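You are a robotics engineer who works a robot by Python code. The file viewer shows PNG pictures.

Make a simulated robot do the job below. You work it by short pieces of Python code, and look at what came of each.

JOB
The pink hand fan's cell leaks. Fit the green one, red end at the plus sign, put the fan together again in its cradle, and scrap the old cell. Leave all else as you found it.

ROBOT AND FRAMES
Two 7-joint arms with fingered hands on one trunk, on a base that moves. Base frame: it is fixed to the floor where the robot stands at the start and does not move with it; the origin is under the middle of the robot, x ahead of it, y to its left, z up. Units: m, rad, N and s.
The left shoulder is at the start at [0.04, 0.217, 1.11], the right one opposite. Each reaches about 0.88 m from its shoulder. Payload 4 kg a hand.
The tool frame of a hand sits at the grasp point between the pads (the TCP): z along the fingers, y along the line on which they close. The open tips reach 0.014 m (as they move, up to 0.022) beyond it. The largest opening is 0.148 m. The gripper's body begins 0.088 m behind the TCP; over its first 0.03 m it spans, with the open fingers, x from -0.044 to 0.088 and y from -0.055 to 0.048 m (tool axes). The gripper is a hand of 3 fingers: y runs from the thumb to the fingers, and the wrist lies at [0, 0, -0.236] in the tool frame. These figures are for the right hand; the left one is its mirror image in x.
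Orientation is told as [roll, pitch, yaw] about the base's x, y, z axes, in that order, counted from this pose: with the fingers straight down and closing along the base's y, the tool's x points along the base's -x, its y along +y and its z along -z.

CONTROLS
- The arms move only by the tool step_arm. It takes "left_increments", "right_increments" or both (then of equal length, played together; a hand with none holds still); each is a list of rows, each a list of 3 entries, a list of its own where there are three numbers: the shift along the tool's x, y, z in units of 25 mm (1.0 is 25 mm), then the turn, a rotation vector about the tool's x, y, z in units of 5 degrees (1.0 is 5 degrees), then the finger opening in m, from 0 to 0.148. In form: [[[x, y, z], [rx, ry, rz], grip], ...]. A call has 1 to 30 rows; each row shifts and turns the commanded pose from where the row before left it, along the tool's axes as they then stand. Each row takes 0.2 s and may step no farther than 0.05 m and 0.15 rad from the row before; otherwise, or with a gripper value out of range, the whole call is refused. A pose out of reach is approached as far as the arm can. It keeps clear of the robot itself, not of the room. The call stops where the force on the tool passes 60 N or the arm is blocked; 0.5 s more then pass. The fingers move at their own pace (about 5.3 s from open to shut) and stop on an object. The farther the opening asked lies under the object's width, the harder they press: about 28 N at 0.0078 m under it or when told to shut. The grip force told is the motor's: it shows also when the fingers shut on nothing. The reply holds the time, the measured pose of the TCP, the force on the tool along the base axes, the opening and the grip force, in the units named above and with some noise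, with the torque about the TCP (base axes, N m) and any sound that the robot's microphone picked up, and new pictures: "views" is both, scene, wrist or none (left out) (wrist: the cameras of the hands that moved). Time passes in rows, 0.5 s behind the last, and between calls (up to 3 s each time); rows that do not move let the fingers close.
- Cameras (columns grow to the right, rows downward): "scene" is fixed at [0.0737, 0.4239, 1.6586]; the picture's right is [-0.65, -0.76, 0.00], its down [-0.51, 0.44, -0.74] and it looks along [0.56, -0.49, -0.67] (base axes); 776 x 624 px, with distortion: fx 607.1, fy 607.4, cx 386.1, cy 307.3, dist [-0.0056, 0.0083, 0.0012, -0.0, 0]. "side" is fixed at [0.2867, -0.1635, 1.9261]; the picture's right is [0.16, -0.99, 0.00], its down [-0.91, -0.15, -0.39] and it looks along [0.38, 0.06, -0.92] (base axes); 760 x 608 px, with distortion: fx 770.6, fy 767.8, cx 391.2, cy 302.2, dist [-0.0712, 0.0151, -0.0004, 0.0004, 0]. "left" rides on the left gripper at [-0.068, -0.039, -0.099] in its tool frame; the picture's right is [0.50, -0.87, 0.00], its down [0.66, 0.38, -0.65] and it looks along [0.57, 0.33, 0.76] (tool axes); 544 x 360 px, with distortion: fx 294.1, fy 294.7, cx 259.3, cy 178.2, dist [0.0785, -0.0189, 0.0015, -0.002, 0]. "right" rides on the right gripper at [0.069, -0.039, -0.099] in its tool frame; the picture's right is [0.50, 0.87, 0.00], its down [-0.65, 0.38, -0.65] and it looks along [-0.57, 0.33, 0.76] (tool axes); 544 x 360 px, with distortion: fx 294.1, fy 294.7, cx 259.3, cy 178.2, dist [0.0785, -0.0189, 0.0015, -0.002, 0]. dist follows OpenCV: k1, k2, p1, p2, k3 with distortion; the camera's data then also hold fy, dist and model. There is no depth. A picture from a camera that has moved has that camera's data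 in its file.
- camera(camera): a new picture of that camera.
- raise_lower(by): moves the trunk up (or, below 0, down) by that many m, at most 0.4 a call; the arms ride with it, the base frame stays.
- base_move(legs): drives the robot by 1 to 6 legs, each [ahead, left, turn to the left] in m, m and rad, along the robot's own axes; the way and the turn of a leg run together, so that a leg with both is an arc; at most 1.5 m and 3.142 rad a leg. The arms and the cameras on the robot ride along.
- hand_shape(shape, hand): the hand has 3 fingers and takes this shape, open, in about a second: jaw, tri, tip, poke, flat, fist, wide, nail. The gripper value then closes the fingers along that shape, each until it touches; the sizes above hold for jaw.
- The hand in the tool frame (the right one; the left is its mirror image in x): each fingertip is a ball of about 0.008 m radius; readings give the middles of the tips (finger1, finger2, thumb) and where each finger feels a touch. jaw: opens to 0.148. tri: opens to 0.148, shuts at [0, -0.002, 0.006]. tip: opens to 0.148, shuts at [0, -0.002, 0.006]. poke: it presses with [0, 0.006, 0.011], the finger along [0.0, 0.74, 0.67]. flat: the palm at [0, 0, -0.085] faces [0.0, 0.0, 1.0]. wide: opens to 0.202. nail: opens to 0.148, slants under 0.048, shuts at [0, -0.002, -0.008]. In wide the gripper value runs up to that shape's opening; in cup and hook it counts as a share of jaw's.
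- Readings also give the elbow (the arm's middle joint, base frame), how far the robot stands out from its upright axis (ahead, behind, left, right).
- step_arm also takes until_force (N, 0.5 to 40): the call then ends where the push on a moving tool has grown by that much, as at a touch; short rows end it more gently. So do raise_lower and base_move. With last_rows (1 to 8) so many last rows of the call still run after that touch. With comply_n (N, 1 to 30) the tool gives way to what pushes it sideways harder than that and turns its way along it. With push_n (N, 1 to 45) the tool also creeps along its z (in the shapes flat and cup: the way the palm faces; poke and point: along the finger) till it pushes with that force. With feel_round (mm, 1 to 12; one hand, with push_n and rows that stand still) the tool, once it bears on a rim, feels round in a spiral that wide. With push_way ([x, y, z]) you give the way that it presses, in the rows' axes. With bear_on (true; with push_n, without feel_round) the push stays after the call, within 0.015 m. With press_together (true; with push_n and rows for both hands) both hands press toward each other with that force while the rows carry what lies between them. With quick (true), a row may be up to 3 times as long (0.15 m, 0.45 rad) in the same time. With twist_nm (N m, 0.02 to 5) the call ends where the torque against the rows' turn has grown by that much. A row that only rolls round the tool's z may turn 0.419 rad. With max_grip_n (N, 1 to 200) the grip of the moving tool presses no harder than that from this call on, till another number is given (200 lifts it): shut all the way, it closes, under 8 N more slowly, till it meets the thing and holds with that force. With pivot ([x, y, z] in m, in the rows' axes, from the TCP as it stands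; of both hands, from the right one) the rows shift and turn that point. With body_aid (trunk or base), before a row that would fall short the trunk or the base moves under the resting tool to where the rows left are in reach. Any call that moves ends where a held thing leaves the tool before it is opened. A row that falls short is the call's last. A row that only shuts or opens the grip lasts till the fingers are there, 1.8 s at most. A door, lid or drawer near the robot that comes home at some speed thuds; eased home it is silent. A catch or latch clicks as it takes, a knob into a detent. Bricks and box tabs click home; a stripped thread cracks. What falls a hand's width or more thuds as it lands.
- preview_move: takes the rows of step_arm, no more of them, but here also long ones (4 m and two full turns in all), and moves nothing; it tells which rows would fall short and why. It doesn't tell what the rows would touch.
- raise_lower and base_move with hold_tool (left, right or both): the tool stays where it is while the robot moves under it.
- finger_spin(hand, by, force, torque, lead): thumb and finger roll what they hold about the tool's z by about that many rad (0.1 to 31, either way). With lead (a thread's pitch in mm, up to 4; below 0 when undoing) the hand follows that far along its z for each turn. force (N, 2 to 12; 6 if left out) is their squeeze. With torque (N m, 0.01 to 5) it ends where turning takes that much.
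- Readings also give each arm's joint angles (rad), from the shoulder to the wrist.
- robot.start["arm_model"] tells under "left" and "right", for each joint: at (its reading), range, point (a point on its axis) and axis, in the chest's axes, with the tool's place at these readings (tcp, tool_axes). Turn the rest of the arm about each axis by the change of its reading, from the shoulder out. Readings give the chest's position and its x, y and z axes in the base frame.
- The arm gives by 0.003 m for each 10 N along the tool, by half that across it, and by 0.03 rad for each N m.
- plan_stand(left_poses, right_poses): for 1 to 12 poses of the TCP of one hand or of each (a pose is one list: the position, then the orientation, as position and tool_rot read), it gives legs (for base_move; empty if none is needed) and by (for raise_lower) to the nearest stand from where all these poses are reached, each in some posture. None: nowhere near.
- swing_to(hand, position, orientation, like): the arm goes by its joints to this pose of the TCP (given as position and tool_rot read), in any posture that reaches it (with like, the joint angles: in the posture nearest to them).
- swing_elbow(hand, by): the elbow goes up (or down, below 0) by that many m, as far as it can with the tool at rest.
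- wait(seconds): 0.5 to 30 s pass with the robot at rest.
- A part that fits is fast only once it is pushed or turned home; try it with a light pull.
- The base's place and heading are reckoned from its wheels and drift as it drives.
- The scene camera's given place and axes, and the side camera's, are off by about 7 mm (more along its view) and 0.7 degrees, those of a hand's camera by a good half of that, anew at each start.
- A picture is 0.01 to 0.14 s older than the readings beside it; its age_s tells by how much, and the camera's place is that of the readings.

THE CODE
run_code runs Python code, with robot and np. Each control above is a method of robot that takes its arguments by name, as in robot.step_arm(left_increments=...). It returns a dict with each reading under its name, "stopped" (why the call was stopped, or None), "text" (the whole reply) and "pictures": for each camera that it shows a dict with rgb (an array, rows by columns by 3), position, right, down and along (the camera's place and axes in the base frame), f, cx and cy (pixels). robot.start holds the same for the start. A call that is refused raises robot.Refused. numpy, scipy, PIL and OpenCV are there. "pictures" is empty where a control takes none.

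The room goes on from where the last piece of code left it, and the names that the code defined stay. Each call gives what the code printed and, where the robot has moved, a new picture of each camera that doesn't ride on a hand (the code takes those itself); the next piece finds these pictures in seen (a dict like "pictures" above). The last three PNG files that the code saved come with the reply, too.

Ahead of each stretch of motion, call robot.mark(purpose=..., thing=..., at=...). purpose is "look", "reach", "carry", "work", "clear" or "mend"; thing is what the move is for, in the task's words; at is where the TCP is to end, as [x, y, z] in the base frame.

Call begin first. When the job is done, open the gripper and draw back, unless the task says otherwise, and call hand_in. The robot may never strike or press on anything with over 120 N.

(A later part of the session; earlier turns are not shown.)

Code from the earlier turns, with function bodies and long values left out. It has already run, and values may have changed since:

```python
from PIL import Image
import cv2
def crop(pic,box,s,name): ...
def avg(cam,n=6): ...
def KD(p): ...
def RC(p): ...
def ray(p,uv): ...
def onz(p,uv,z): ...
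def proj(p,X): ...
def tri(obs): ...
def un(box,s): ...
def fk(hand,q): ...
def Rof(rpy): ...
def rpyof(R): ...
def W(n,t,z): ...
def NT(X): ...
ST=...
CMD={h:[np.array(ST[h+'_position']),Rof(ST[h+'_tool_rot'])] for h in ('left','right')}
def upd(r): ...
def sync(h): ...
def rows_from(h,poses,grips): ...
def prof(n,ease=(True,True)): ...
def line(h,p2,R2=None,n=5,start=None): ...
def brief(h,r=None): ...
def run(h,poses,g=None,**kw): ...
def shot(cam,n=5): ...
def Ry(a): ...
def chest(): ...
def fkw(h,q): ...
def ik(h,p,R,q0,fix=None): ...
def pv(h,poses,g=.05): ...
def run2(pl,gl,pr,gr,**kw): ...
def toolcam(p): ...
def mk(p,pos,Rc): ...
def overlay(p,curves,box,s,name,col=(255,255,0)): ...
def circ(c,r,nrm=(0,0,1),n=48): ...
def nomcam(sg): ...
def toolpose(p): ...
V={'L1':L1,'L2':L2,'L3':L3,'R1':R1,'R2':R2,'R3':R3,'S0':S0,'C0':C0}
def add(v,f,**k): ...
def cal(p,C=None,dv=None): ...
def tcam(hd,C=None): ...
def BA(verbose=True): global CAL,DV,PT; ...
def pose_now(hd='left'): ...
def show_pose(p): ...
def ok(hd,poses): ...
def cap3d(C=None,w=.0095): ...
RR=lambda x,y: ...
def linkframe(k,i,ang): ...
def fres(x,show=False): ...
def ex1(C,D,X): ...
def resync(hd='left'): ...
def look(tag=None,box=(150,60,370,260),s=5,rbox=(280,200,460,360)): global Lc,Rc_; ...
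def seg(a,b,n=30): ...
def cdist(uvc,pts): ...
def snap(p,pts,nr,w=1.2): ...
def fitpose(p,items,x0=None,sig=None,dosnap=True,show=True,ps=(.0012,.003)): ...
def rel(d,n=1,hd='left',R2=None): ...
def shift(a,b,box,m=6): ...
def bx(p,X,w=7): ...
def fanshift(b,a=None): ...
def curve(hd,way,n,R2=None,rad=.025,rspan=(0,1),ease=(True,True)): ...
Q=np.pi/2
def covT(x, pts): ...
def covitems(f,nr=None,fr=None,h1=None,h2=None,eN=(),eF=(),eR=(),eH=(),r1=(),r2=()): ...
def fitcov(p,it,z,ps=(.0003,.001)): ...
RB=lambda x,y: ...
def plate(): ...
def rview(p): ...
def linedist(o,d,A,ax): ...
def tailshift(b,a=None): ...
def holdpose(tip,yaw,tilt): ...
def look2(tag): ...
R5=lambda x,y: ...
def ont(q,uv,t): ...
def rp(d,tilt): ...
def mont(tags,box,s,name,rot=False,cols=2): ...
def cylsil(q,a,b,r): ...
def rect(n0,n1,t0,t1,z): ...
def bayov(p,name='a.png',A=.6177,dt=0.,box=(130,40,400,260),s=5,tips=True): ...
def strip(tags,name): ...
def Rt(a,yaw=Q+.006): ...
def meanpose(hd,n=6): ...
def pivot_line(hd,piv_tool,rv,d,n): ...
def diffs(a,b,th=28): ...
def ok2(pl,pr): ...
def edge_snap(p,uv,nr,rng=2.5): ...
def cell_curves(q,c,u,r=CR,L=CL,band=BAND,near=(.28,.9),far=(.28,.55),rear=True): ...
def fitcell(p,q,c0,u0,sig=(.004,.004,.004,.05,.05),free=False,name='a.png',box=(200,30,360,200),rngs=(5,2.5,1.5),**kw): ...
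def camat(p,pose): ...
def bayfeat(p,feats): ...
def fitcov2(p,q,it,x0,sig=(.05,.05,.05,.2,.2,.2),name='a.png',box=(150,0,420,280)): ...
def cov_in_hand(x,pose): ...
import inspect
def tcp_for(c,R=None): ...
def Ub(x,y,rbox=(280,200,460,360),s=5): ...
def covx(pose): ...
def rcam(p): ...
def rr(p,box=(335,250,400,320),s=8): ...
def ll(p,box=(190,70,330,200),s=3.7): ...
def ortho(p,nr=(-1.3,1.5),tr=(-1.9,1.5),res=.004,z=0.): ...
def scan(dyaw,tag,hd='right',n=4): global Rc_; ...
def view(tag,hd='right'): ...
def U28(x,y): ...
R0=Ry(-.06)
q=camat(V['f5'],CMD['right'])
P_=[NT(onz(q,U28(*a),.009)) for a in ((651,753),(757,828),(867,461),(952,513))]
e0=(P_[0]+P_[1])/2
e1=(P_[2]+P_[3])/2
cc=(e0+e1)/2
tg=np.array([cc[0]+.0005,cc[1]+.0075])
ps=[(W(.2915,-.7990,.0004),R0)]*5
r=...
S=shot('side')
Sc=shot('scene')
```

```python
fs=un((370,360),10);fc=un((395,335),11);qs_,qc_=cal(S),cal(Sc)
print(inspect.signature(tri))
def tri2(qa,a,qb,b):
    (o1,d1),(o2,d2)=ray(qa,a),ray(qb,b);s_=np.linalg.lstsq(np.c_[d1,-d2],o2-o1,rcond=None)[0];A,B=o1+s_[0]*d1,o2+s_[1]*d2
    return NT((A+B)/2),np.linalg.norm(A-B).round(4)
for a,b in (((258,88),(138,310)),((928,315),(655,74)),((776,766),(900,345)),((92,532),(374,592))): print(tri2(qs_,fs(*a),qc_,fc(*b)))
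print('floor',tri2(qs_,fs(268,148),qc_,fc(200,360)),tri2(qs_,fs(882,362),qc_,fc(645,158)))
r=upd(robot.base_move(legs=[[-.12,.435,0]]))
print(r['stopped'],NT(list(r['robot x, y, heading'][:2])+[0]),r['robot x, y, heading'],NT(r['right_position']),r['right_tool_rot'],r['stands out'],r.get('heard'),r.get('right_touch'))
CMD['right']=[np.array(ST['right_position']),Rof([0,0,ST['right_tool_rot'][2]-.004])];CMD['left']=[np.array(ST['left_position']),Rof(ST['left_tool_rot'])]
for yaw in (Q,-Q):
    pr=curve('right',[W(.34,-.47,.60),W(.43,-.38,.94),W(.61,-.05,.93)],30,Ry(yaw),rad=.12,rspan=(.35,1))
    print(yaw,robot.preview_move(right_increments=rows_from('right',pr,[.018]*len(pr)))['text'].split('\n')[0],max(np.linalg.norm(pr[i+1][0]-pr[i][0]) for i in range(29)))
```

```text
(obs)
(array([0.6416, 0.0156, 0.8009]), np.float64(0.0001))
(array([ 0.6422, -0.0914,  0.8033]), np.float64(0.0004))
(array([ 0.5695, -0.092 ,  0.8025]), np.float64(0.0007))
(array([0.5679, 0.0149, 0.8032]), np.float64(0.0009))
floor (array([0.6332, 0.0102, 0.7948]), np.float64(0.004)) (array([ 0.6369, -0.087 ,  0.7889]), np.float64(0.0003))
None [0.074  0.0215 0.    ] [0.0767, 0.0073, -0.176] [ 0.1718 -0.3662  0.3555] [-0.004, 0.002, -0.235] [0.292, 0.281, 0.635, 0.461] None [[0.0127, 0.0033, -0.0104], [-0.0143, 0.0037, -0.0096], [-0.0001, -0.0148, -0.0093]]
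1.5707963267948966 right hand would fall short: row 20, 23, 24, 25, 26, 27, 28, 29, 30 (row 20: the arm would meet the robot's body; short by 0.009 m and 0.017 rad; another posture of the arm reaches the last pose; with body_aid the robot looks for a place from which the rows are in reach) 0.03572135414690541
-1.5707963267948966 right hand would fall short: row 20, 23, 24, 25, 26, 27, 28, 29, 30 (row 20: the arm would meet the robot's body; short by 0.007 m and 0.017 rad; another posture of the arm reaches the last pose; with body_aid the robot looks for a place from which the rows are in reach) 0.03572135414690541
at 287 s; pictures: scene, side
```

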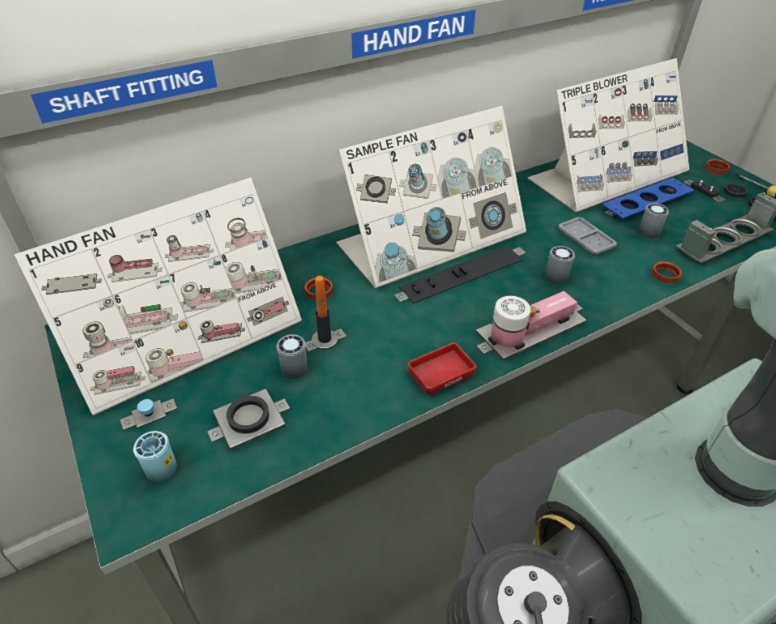

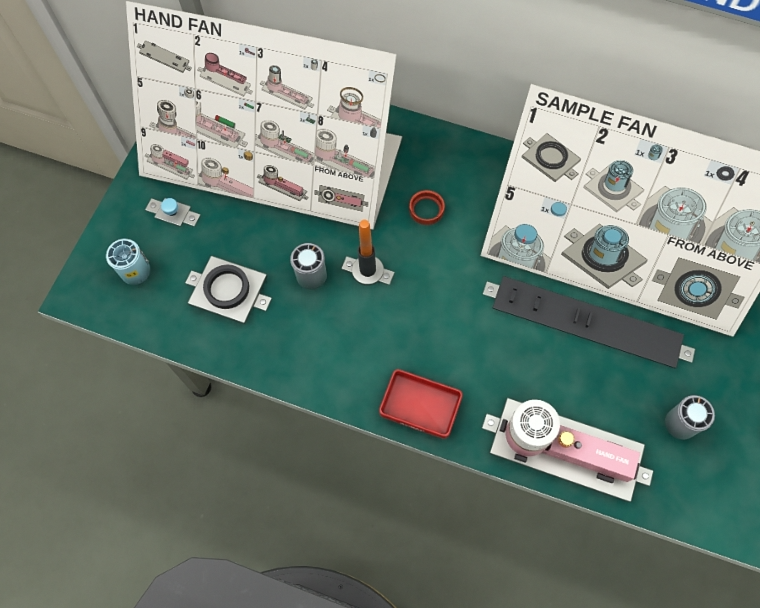

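```python
ways={'a':[W(.25,-.60,.62),W(.38,-.55,.97),W(.56,-.30,.96),W(.61,-.05,.93)],
'b':[W(.36,-.50,.60),W(.45,-.50,.95),W(.62,-.30,.96),W(.61,-.05,.93)],
'c':[W(.12,-.58,.62),W(.20,-.58,.97),W(.52,-.36,.96),W(.61,-.05,.93)],
'd':[W(.30,-.48,.60),W(.40,-.45,1.05),W(.58,-.25,1.05),W(.61,-.05,.95)]}
for k,w_ in ways.items():
  for yaw in (Q,-Q):
    pr=curve('right',w_,30,Ry(yaw),rad=.12,rspan=(.35,1))
    print(k,round(yaw,1),robot.preview_move(right_increments=rows_from('right',pr,[.018]*len(pr)))['text'].split('\n')[0][:170],round(max(np.linalg.norm(pr[i+1][0]-pr[i][0]) for i in range(29)),3))
qn=np.array(ST['right_joint angles']);print(qn)
for tg,yaw in ((W(.40,-.36,.97),.5),(W(.42,-.28,.97),Q),(W(.30,-.50,.95),.3)):
    qt,e=ik('right',tg,Ry(yaw),np.array([1.9,.3,1.7,2.1,1.3,1.7,-.9]));print('target',qt.round(2),e)
    for s_ in np.linspace(0,1,7):
        p_,R_,P_=fkw('right',qn+(qt-qn)*s_);print('  ',NT(p_).round(2),'tilt',np.degrees(np.arccos(-R_[2,2])).round(),'elbow',NT(P_[3]).round(2))
```

```text
a 1.6 right hand would fall short: row 24, 25, 26, 27, 28, 29, 30 (row 24: joint 2, 6 at its end (1 is at the shoulder); short by 0.034 m and 0.07 rad; another posture of the a 0.044
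a -1.6 right hand would fall short: row 24, 25, 26, 27, 28, 29, 30 (row 24: joint 2, 6 at its end (1 is at the shoulder); short by 0.033 m and 0.07 rad; another posture of the a 0.044
b 1.6 right hand would fall short: row 23, 26, 27, 28, 29, 30 (row 23: the arm would meet the robot's body; short by 0.004 m and 0.0 rad; another posture of the arm reaches the 0.041
b -1.6 right hand would fall short: row 24, 25, 26, 27, 28, 29, 30 (row 24: joint 2, 6 at its end (1 is at the shoulder); short by 0.011 m and 0.017 rad; another posture of the  0.041
c 1.6 right hand would fall short: row 24, 25, 26, 27, 28, 29, 30 (row 24: joint 2, 6 at its end (1 is at the shoulder); short by 0.024 m and 0.035 rad; another posture of the  0.048
c -1.6 right hand would fall short: row 24, 25, 26, 27, 28, 29, 30 (row 24: joint 2, 6 at its end (1 is at the shoulder); short by 0.024 m and 0.035 rad; another posture of the  0.048
d 1.6 right hand would fall short: row 21, 23, 24, 25, 26, 27, 28, 29, 30 (row 21: the arm would meet the robot's body; short by 0.011 m and 0.017 rad; another posture of the a 0.042
d -1.6 right hand would fall short: row 23, 24, 25, 26, 27, 28, 29, 30 (row 23: joint 2, 6 at its end (1 is at the shoulder); short by 0.029 m and 0.052 rad; another posture of  0.042
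[ 0.546 -0.024  2.459  1.306  2.449  1.044 -0.909]
target [ 2.12 -0.33  1.83  2.23  0.76  1.45 -1.09] 2.617151610706525e-05
code165:14: RuntimeWarning: invalid value encountered in arccos
  p_,R_,P_=fkw('right',qn+(qt-qn)*s_);print('  ',NT(p_).round(2),'tilt',np.degrees(np.arccos(-R_[2,2])).round(),'elbow',NT(P_[3]).round(2))
   [ 0.17 -0.36  0.36] tilt nan elbow [ 0.29 -0.2   0.79]
   [ 0.29 -0.36  0.42] tilt 3.0 elbow [ 0.36 -0.18  0.84]
   [ 0.38 -0.37  0.51] tilt 3.0 elbow [ 0.43 -0.16  0.92]
   [ 0.44 -0.38  0.62] tilt 1.0 elbow [ 0.46 -0.15  1.01]
   [ 0.47 -0.38  0.75] tilt 1.0 elbow [ 0.48 -0.13  1.11]
   [ 0.45 -0.38  0.87] tilt 2.0 elbow [ 0.46 -0.11  1.2 ]
   [ 0.4  -0.36  0.97] tilt nan elbow [ 0.42 -0.09  1.29]
target [ 2.46 -0.4   2.33  2.28  0.74  1.05 -1.63] 1.4394271428964212e-06
   [ 0.17 -0.36  0.36] tilt nan elbow [ 0.29 -0.2   0.79]
   [ 0.3  -0.33  0.42] tilt 4.0 elbow [ 0.38 -0.18  0.86]
   [ 0.41 -0.31  0.51] tilt 6.0 elbow [ 0.44 -0.15  0.95]
   [ 0.47 -0.3   0.63] tilt 6.0 elbow [ 0.47 -0.13  1.07]
   [ 0.49 -0.29  0.75] tilt 5.0 elbow [ 0.46 -0.11  1.18]
   [ 0.47 -0.28  0.87] tilt 2.0 elbow [ 0.42 -0.08  1.28]
   [ 0.42 -0.28  0.97] tilt nan elbow [ 0.34 -0.06  1.37]
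target [ 2.04  0.15  1.63  2.14  0.82  1.45 -1.35] 4.4918474473163996e-07
   [ 0.17 -0.36  0.36] tilt nan elbow [ 0.29 -0.2   0.79]
   [ 0.28 -0.42  0.43] tilt 2.0 elbow [ 0.36 -0.21  0.84]
   [ 0.36 -0.47  0.53] tilt 5.0 elbow [ 0.42 -0.22  0.91]
   [ 0.4  -0.52  0.65] tilt 8.0 elbow [ 0.46 -0.24  1.  ]
   [ 0.39 -0.54  0.77] tilt 9.0 elbow [ 0.48 -0.25  1.09]
   [ 0.36 -0.53  0.87] tilt 7.0 elbow [ 0.47 -0.26  1.18]
   [ 0.3  -0.5   0.95] tilt nan elbow [ 0.43 -0.27  1.27]
at 287 s; pictures: scene, side
```

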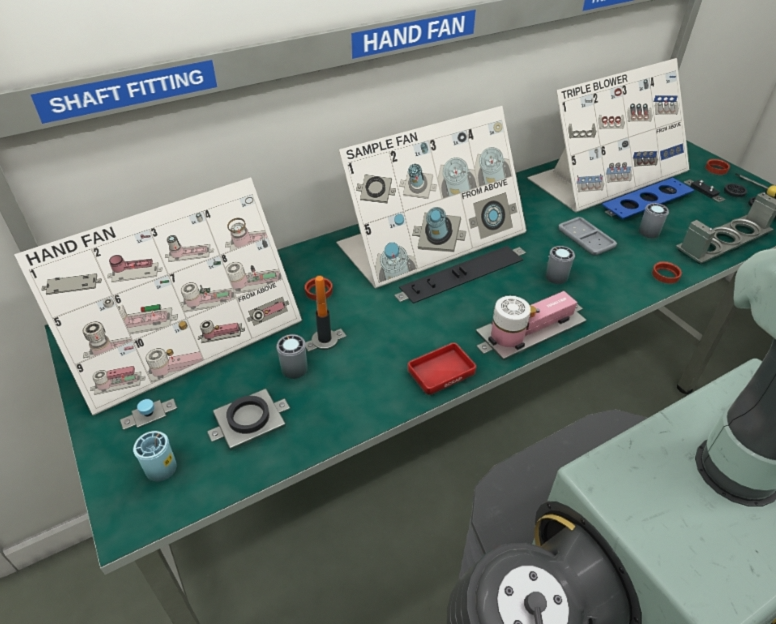

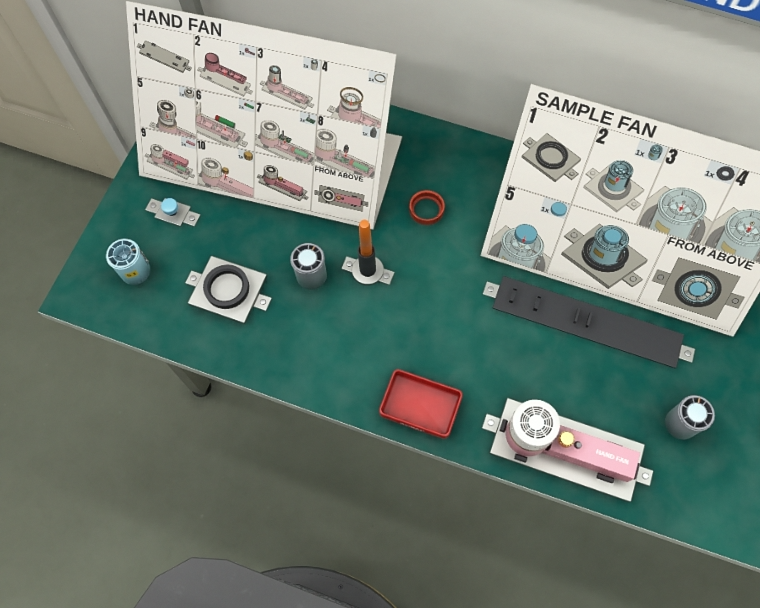

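```python
for sh in (.12,.18,.24,.30):
  for yaw in (Q,-Q):
    pr=curve('right',[W(.34,-.47,.60),W(.43,-.44,.95),W(.605,-.04-sh,.93),W(.605,-.04-sh,.785)],30,Ry(yaw),rad=.1,rspan=(.3,.85))
    print(sh,round(yaw,1),robot.preview_move(right_increments=rows_from('right',pr,[.018]*len(pr)))['text'].split('\n')[0][:170])
Lc=shot('left')
os_=[ortho(p,nr=(-1.3,.9),tr=(-.6,1.6),res=.0045) for p in (V['done1'],V['L2'],V['L1'],Lc,shot('side'),shot('scene'))]
for o_ in os_:
    cv2.rectangle(o_,(int((1.6-.92)/.0045),int((.9-.36)/.0045)),(int((1.6-.3)/.0045),int((.9+.22)/.0045)),(255,255,0),1)
Image.fromarray(np.vstack([np.hstack(os_[i*3:i*3+3]) for i in range(2)])).save('a.png')
```

```text
0.12 1.6 right hand would fall short: row 21, 24, 25, 26, 27 (row 21: the arm would meet the robot's body; short by 0.018 m and 0.052 rad; another posture of the arm reaches the l
0.12 -1.6 right hand would fall short: row 22, 23, 24, 25, 26, 27, 29, 30 (row 22: joint 2, 6 at its end (1 is at the shoulder); short by 0.018 m and 0.052 rad; another posture of 
0.18 1.6 right hand would fall short: row 23 (row 23: the arm would meet the robot's body; short by 0.037 m and 0.105 rad; another posture of the arm reaches the last pose; with b
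0.18 -1.6 right hand would fall short: row 24, 25, 26, 27, 29, 30 (row 24: joint 2, 6 at its end (1 is at the shoulder); short by 0.032 m and 0.087 rad; another posture of the arm 
0.24 1.6 every row is in reach
0.24 -1.6 every row is in reach
0.3 1.6 every row is in reach
0.3 -1.6 every row is in reach
at 287 s; pictures: scene, side, a.png
```

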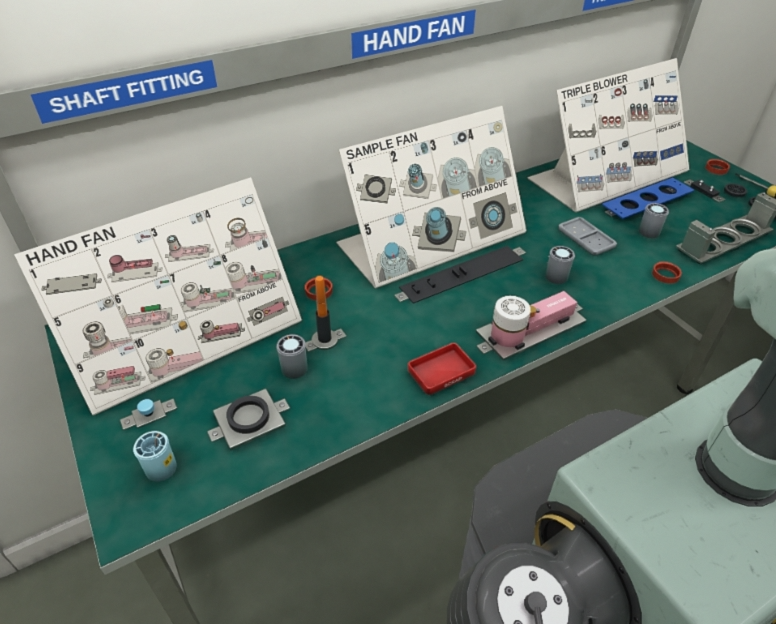

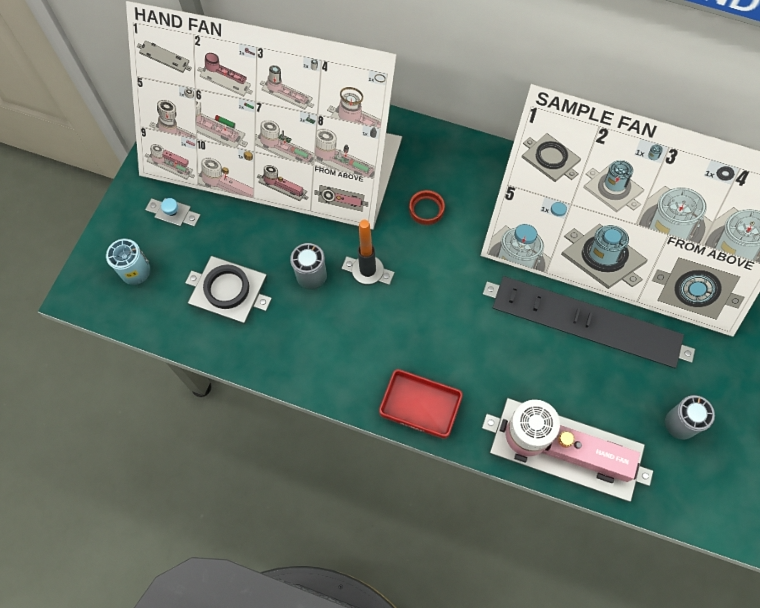

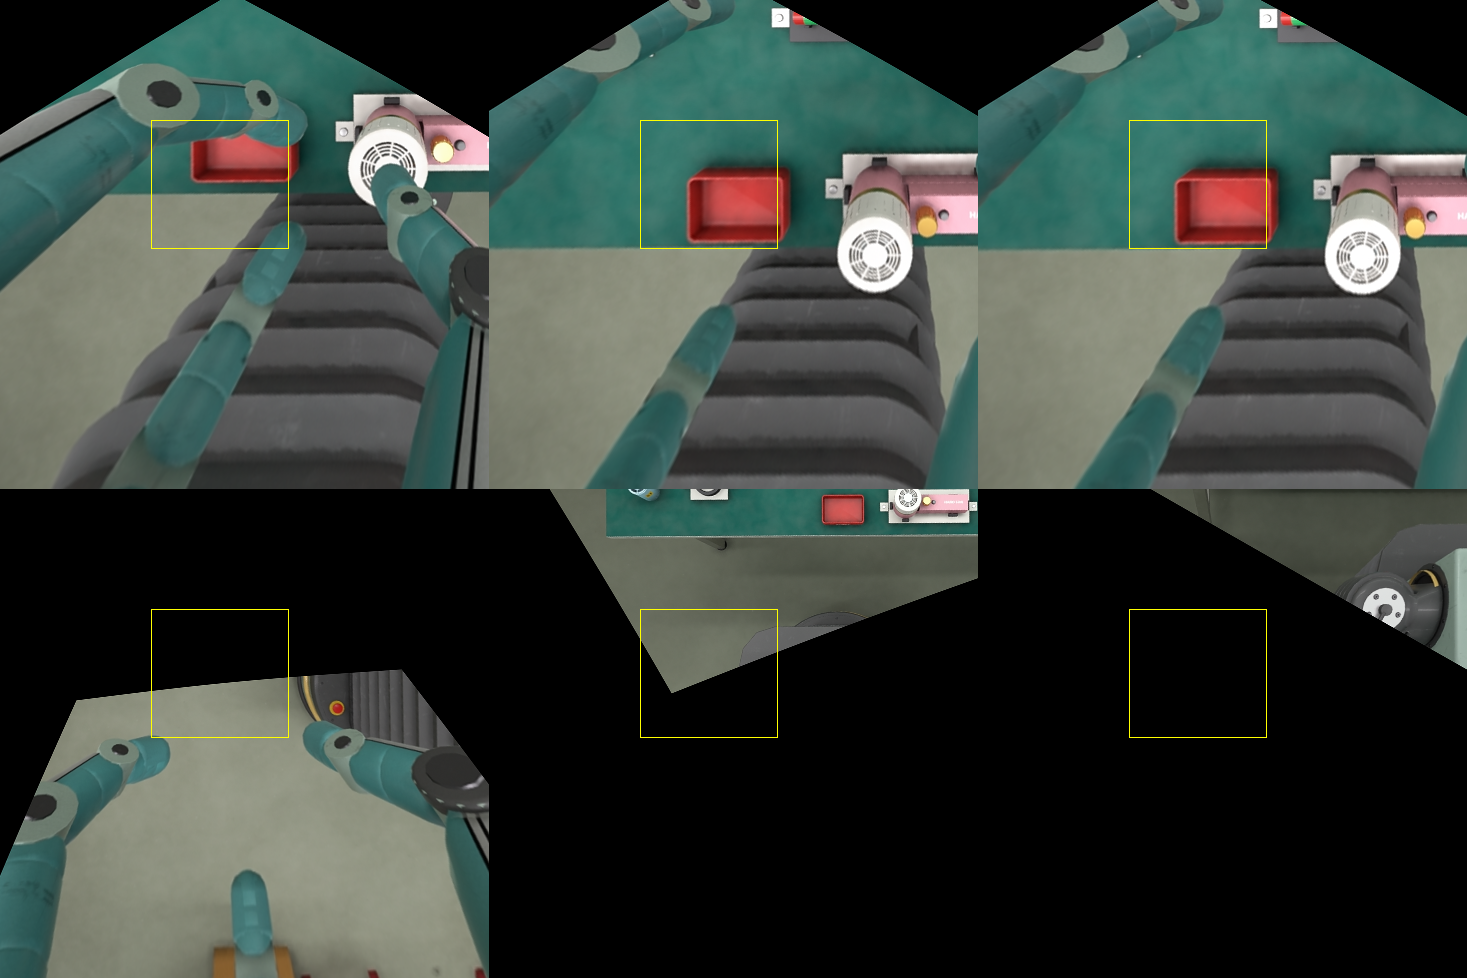

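```python
robot.mark(purpose='carry',thing='old cell',at=list(W(.611,-.040,.787)))
r=upd(robot.base_move(legs=[[0,.30,0]]))
print(r['stopped'],NT(list(r['robot x, y, heading'][:2])+[0]),r['robot x, y, heading'],NT(r['right_position']),r['right_tool_rot'],r['stands out'],r.get('heard'),r.get('right_touch'))
assert not r['stopped']
CMD['right']=[np.array(ST['right_position']),Rof([0,0,ST['right_tool_rot'][2]-.004])];CMD['left']=[np.array(ST['left_position']),Rof(ST['left_tool_rot'])]
pr=ok('right',curve('right',[W(.33,-.18,.60),W(.42,-.15,.95),W(.608,-.04,.93),W(.608,-.04,.86)],30,Ry(-Q),rad=.1,rspan=(.25,.9)))
r=run('right',pr)
print(ST['right_joint angles'],NT(ST['right_elbow']))
V['t1']=shot('right');crop(V['t1'],(0,0,544,360),2.8,'a.png');Image.open('a.png').rotate(180).save('a.png');show_pose(V['t1'])
```

```text
None [0.0688 0.3174 0.    ] [0.1269, 0.2989, -0.174] [ 0.1699 -0.0686  0.3554] [-0.004, 0.004, -0.233] [0.292, 0.281, 0.636, 0.461] None [[0.0134, 0.0029, -0.0097], [-0.0136, 0.0024, -0.0109], [-0.0004, -0.0136, -0.0094]]
right t 296.4 ntz [ 0.6081 -0.04    0.8578] cmd [ 0.608 -0.04   0.86 ] rot [-0.004, 0.0, -1.752] F [ 0.1  0.3 -0.1] M [ 0.02  0.02 -0.02] w 0.0233 gf 7.3 stop None
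    {'right_touch': [[0.0127, 0.0026, -0.0104], [-0.0137, 0.0033, -0.01], [0.0002, -0.0137, -0.0084]], "right joints allow a turn about the tool's z of": [2.094, -5.061]}
[1.407, -0.328, 1.353, 1.513, 0.997, 2.142, 1.251] [0.4637 0.1969 1.0586]
pose [ 0.6076 -0.0398  0.8593] [-0.004   0.0006 -1.5634] cmd [ 0.608 -0.04   0.86 ]
at 296 s; pictures: scene, side, a.png
```

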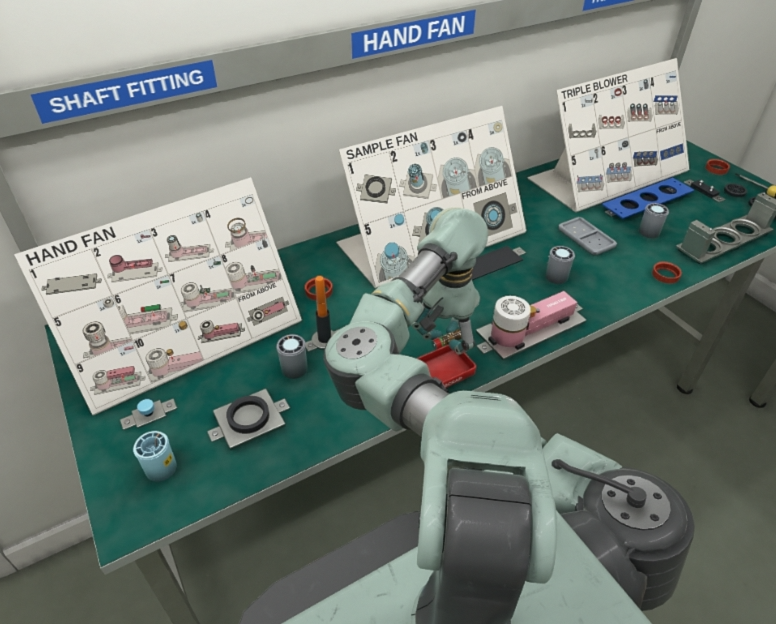

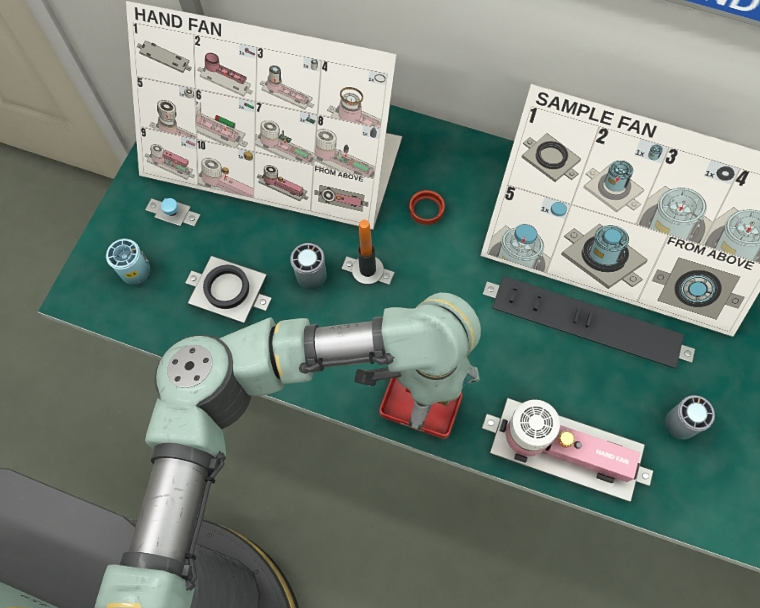

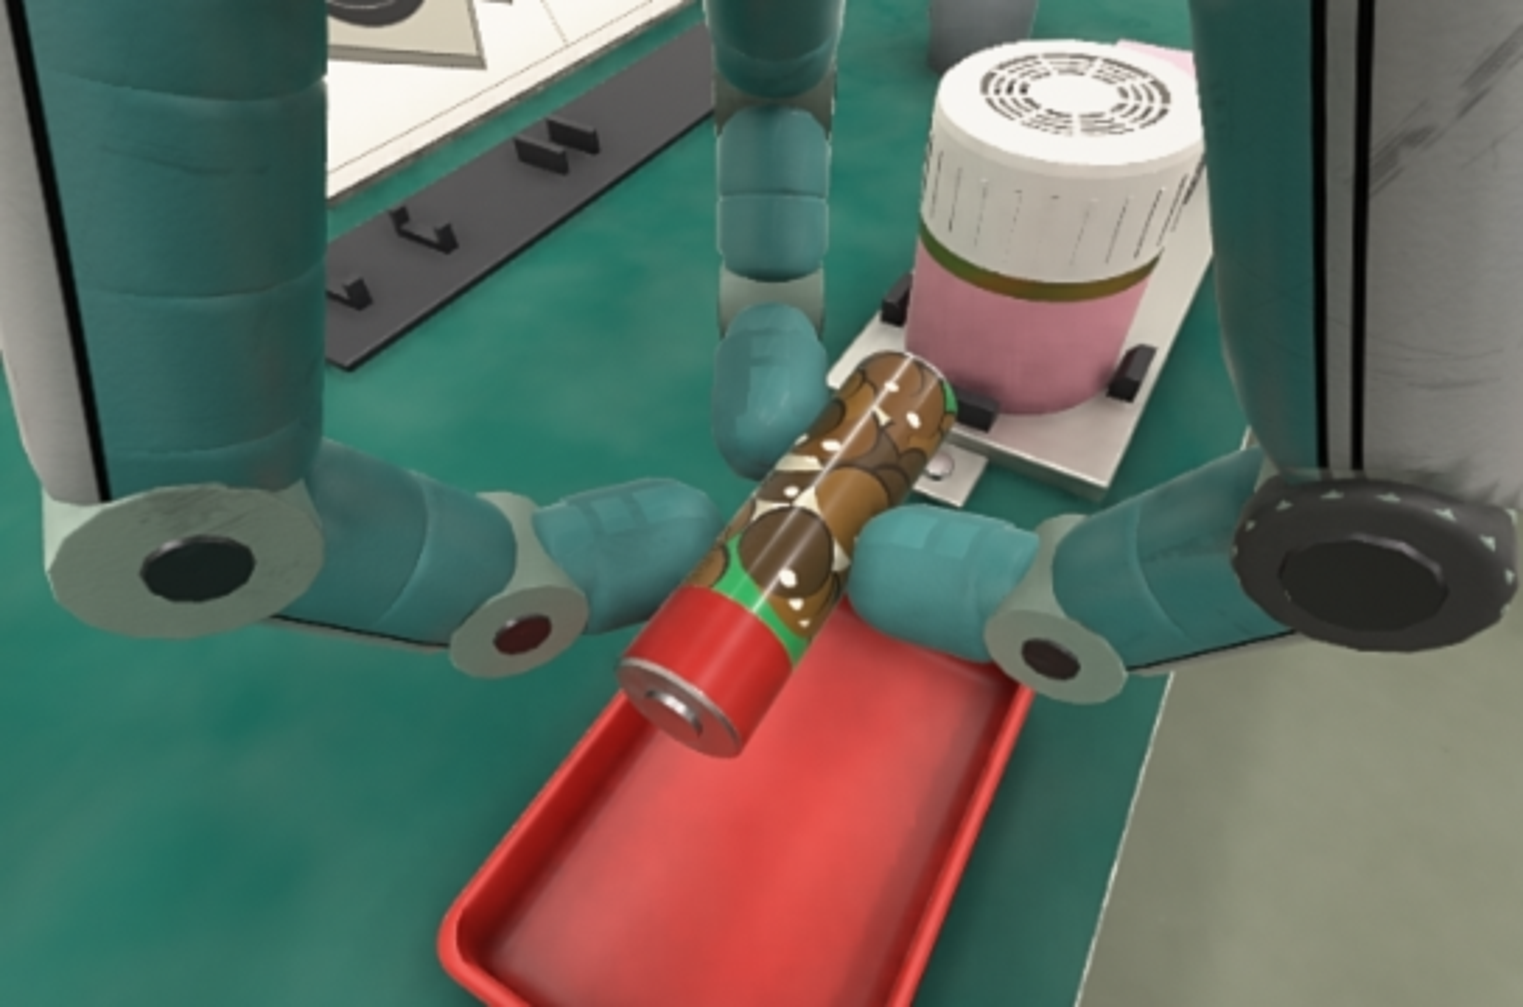

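```python
q=camat(V['t1'],CMD['right'])
far=[NT(onz(q,U28(*a),.802)) for a in ((627,698),(470,900))];near=[NT(onz(q,U28(*a),.802)) for a in ((1025,695),(907,1000))];lft=[NT(onz(q,U28(*a),.802)) for a in ((470,980),(505,1003))]
print(far,near,lft)
cn=(np.mean(far,0)[0]+np.mean(near,0)[0])/2;ct=np.mean(lft,0)[1]-.053;print(cn,ct)
assert abs(cn-.606)<.015 and abs(ct+.038)<.015
R0=CMD['right'][1]
ps=line('right',W(cn+.007,ct,.806),R0,5)
r=run('right',ok('right',ps))
ps=[(W(cn+.007,ct,z_),R0) for z_ in np.arange(.803,.7815,-.002)]
r=run('right',ok('right',ps),until_force=1.5)
V['t2']=shot('right');crop(V['t2'],(0,0,544,360),2.8,'a.png');Image.open('a.png').rotate(180).save('a.png');show_pose(V['t2'])
Sc=shot('scene');crop(Sc,(385,300,505,410),9,'c.png')
```

```text
[array([ 0.6389, -0.0289,  0.802 ]), array([0.6387, 0.015 , 0.802 ])] [array([ 0.568, -0.071,  0.802]), array([ 0.5664, -0.0092,  0.802 ])] [array([0.6298, 0.0237, 0.802 ]), array([0.6226, 0.0233, 0.802 ])]
0.6029933810493935 -0.02945988792518832
right t 298.5 ntz [ 0.6098 -0.0284  0.804 ] cmd [ 0.61   -0.0295  0.806 ] rot [-0.004, 0.0, -1.752] F [ 0.1  0.  -0.2] M [-0.01 -0.01  0.  ] w 0.0233 gf 6.9 stop None
    {'right_touch': [[0.0126, 0.0033, -0.0096], [-0.0145, 0.0037, -0.0097], [0.0004, -0.0141, -0.0092]], "right joints allow a turn about the tool's z of": [1.92, -4.887]}
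right t 300.2 ntz [ 0.6102 -0.0277  0.7958] cmd [ 0.61   -0.0295  0.783 ] rot [-0.006, 0.0, -1.752] F [-1.8  0.2  0.7] M [ 0.01  0.03 -0.02] w 0.0232 gf 6.9 stop stopped in row 6 (right hand): the force on the tool changed by as much as was asked; the commanded pose now lies on the row's line, as far along as the tool got
    {'right_touch': [[0.013, 0.0028, -0.0099], [-0.0143, 0.0028, -0.0099], [-0.0001, -0.0133, -0.0081]], "right joints allow a turn about the tool's z of": [1.92, -4.887], 'stopped in row 6 (right hand)': "the force on the tool changed by as much as was asked; the commanded pose now lies on the row's line, as far along as the tool got"}
pose [ 0.6098 -0.026   0.7957] [-0.0066  0.0007 -1.5652] cmd [ 0.61   -0.0295  0.783 ]
at 300 s; pictures: scene, side, a.png, c.png
```

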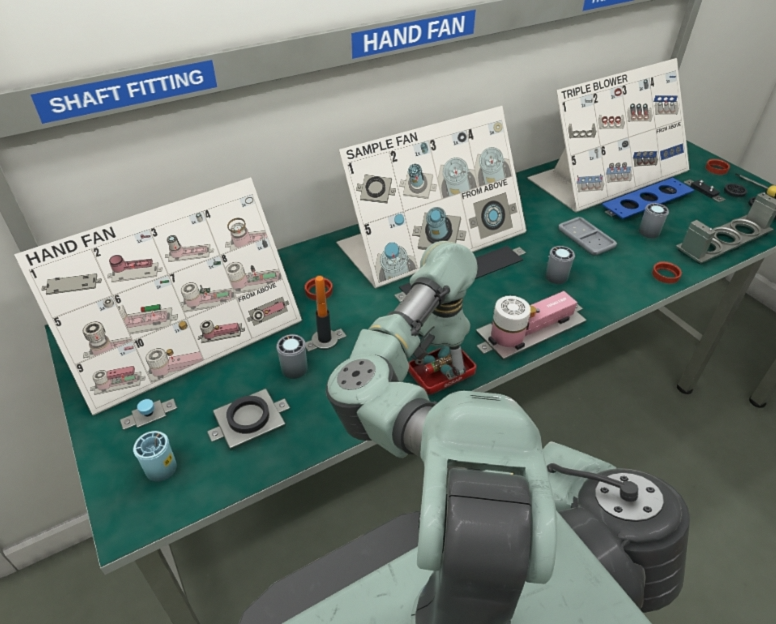

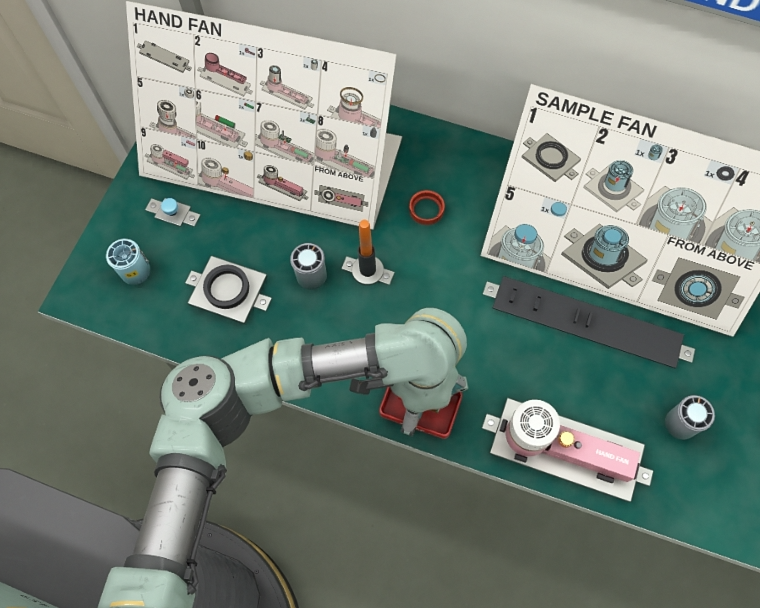

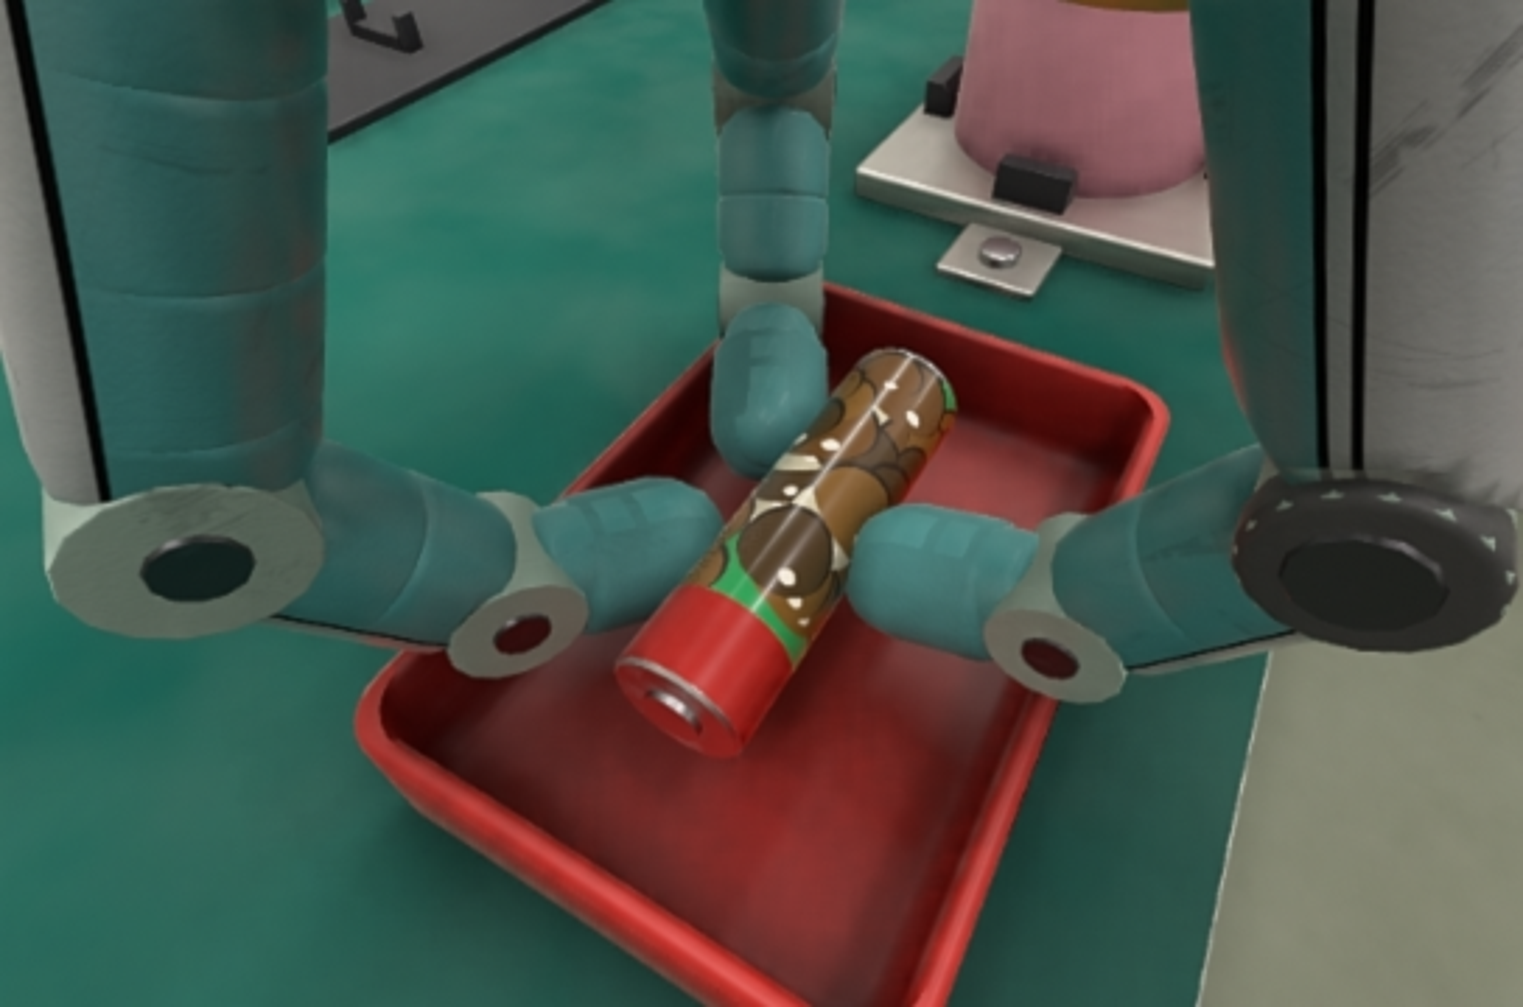

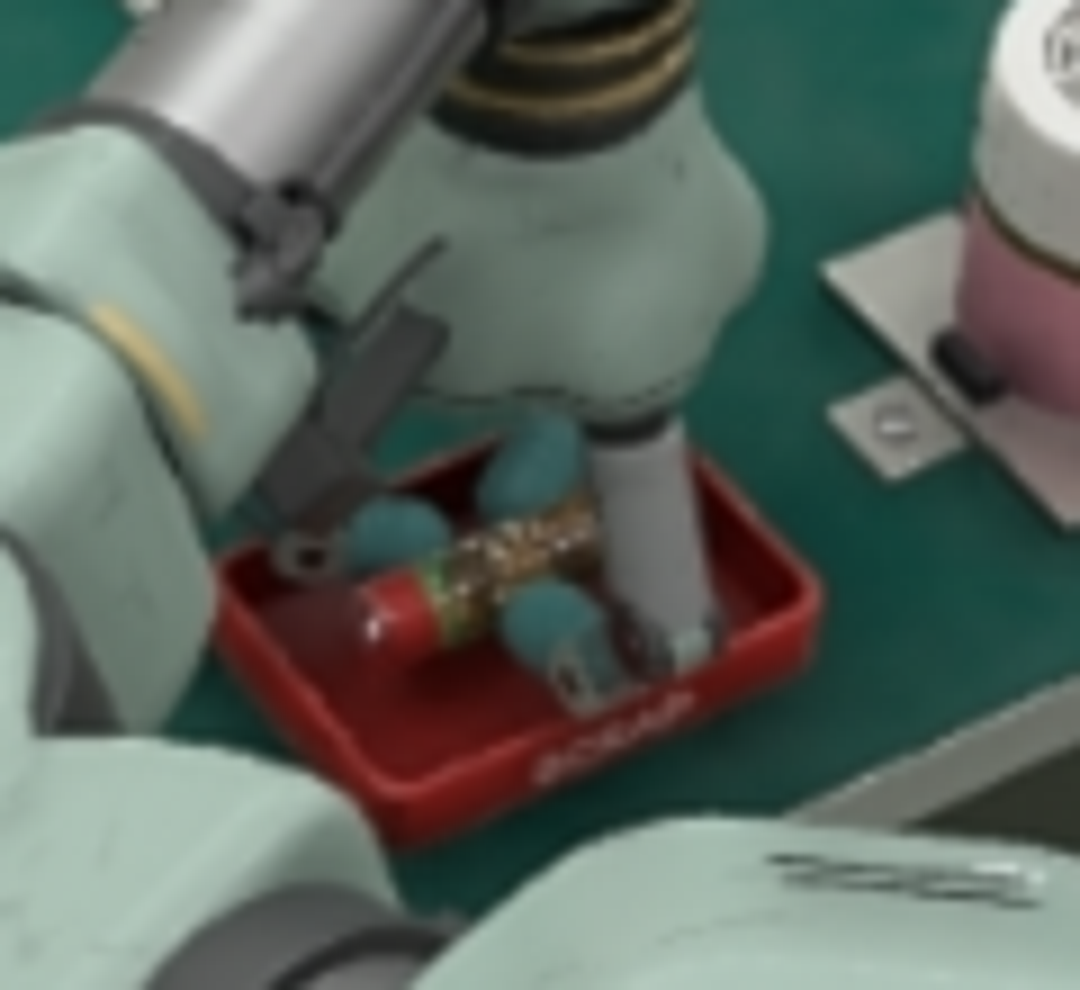

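```python
CMD['right']=[W(.610,-.0275,.7958),R0]
robot.mark(purpose='clear',thing='old cell',at=list(W(.56,-.06,.93)))
p1=W(.6082,-.0280,.7968)
r=run('right',[(p1,R0)]*6,[.018,.024,.028,.033,.033,.033])
V['t3']=shot('right');crop(V['t3'],(0,0,544,360),2.8,'a.png');Image.open('a.png').rotate(180).save('a.png')
Sc=shot('scene');crop(Sc,(385,300,505,410),9,'c.png')
```

```text
right t 302.3 ntz [ 0.608  -0.0286  0.7965] cmd [ 0.6082 -0.028   0.7968] rot [-0.004, 0.0, -1.752] F [0.4 0.4 1.4] M [-0.01  0.06 -0.03] w 0.0338 gf 0.1 stop None
    {'left_mean force': [-0.07, 0.18, 0.04], 'right_mean force': [0.32, -0.15, 0.46], 'right_touch': [None, None, [0.0003, -0.0396, -0.0048]], "right joints allow a turn about the tool's z of": [1.92, -4.887]}
at 303 s; pictures: scene, side, a.png, c.png
```

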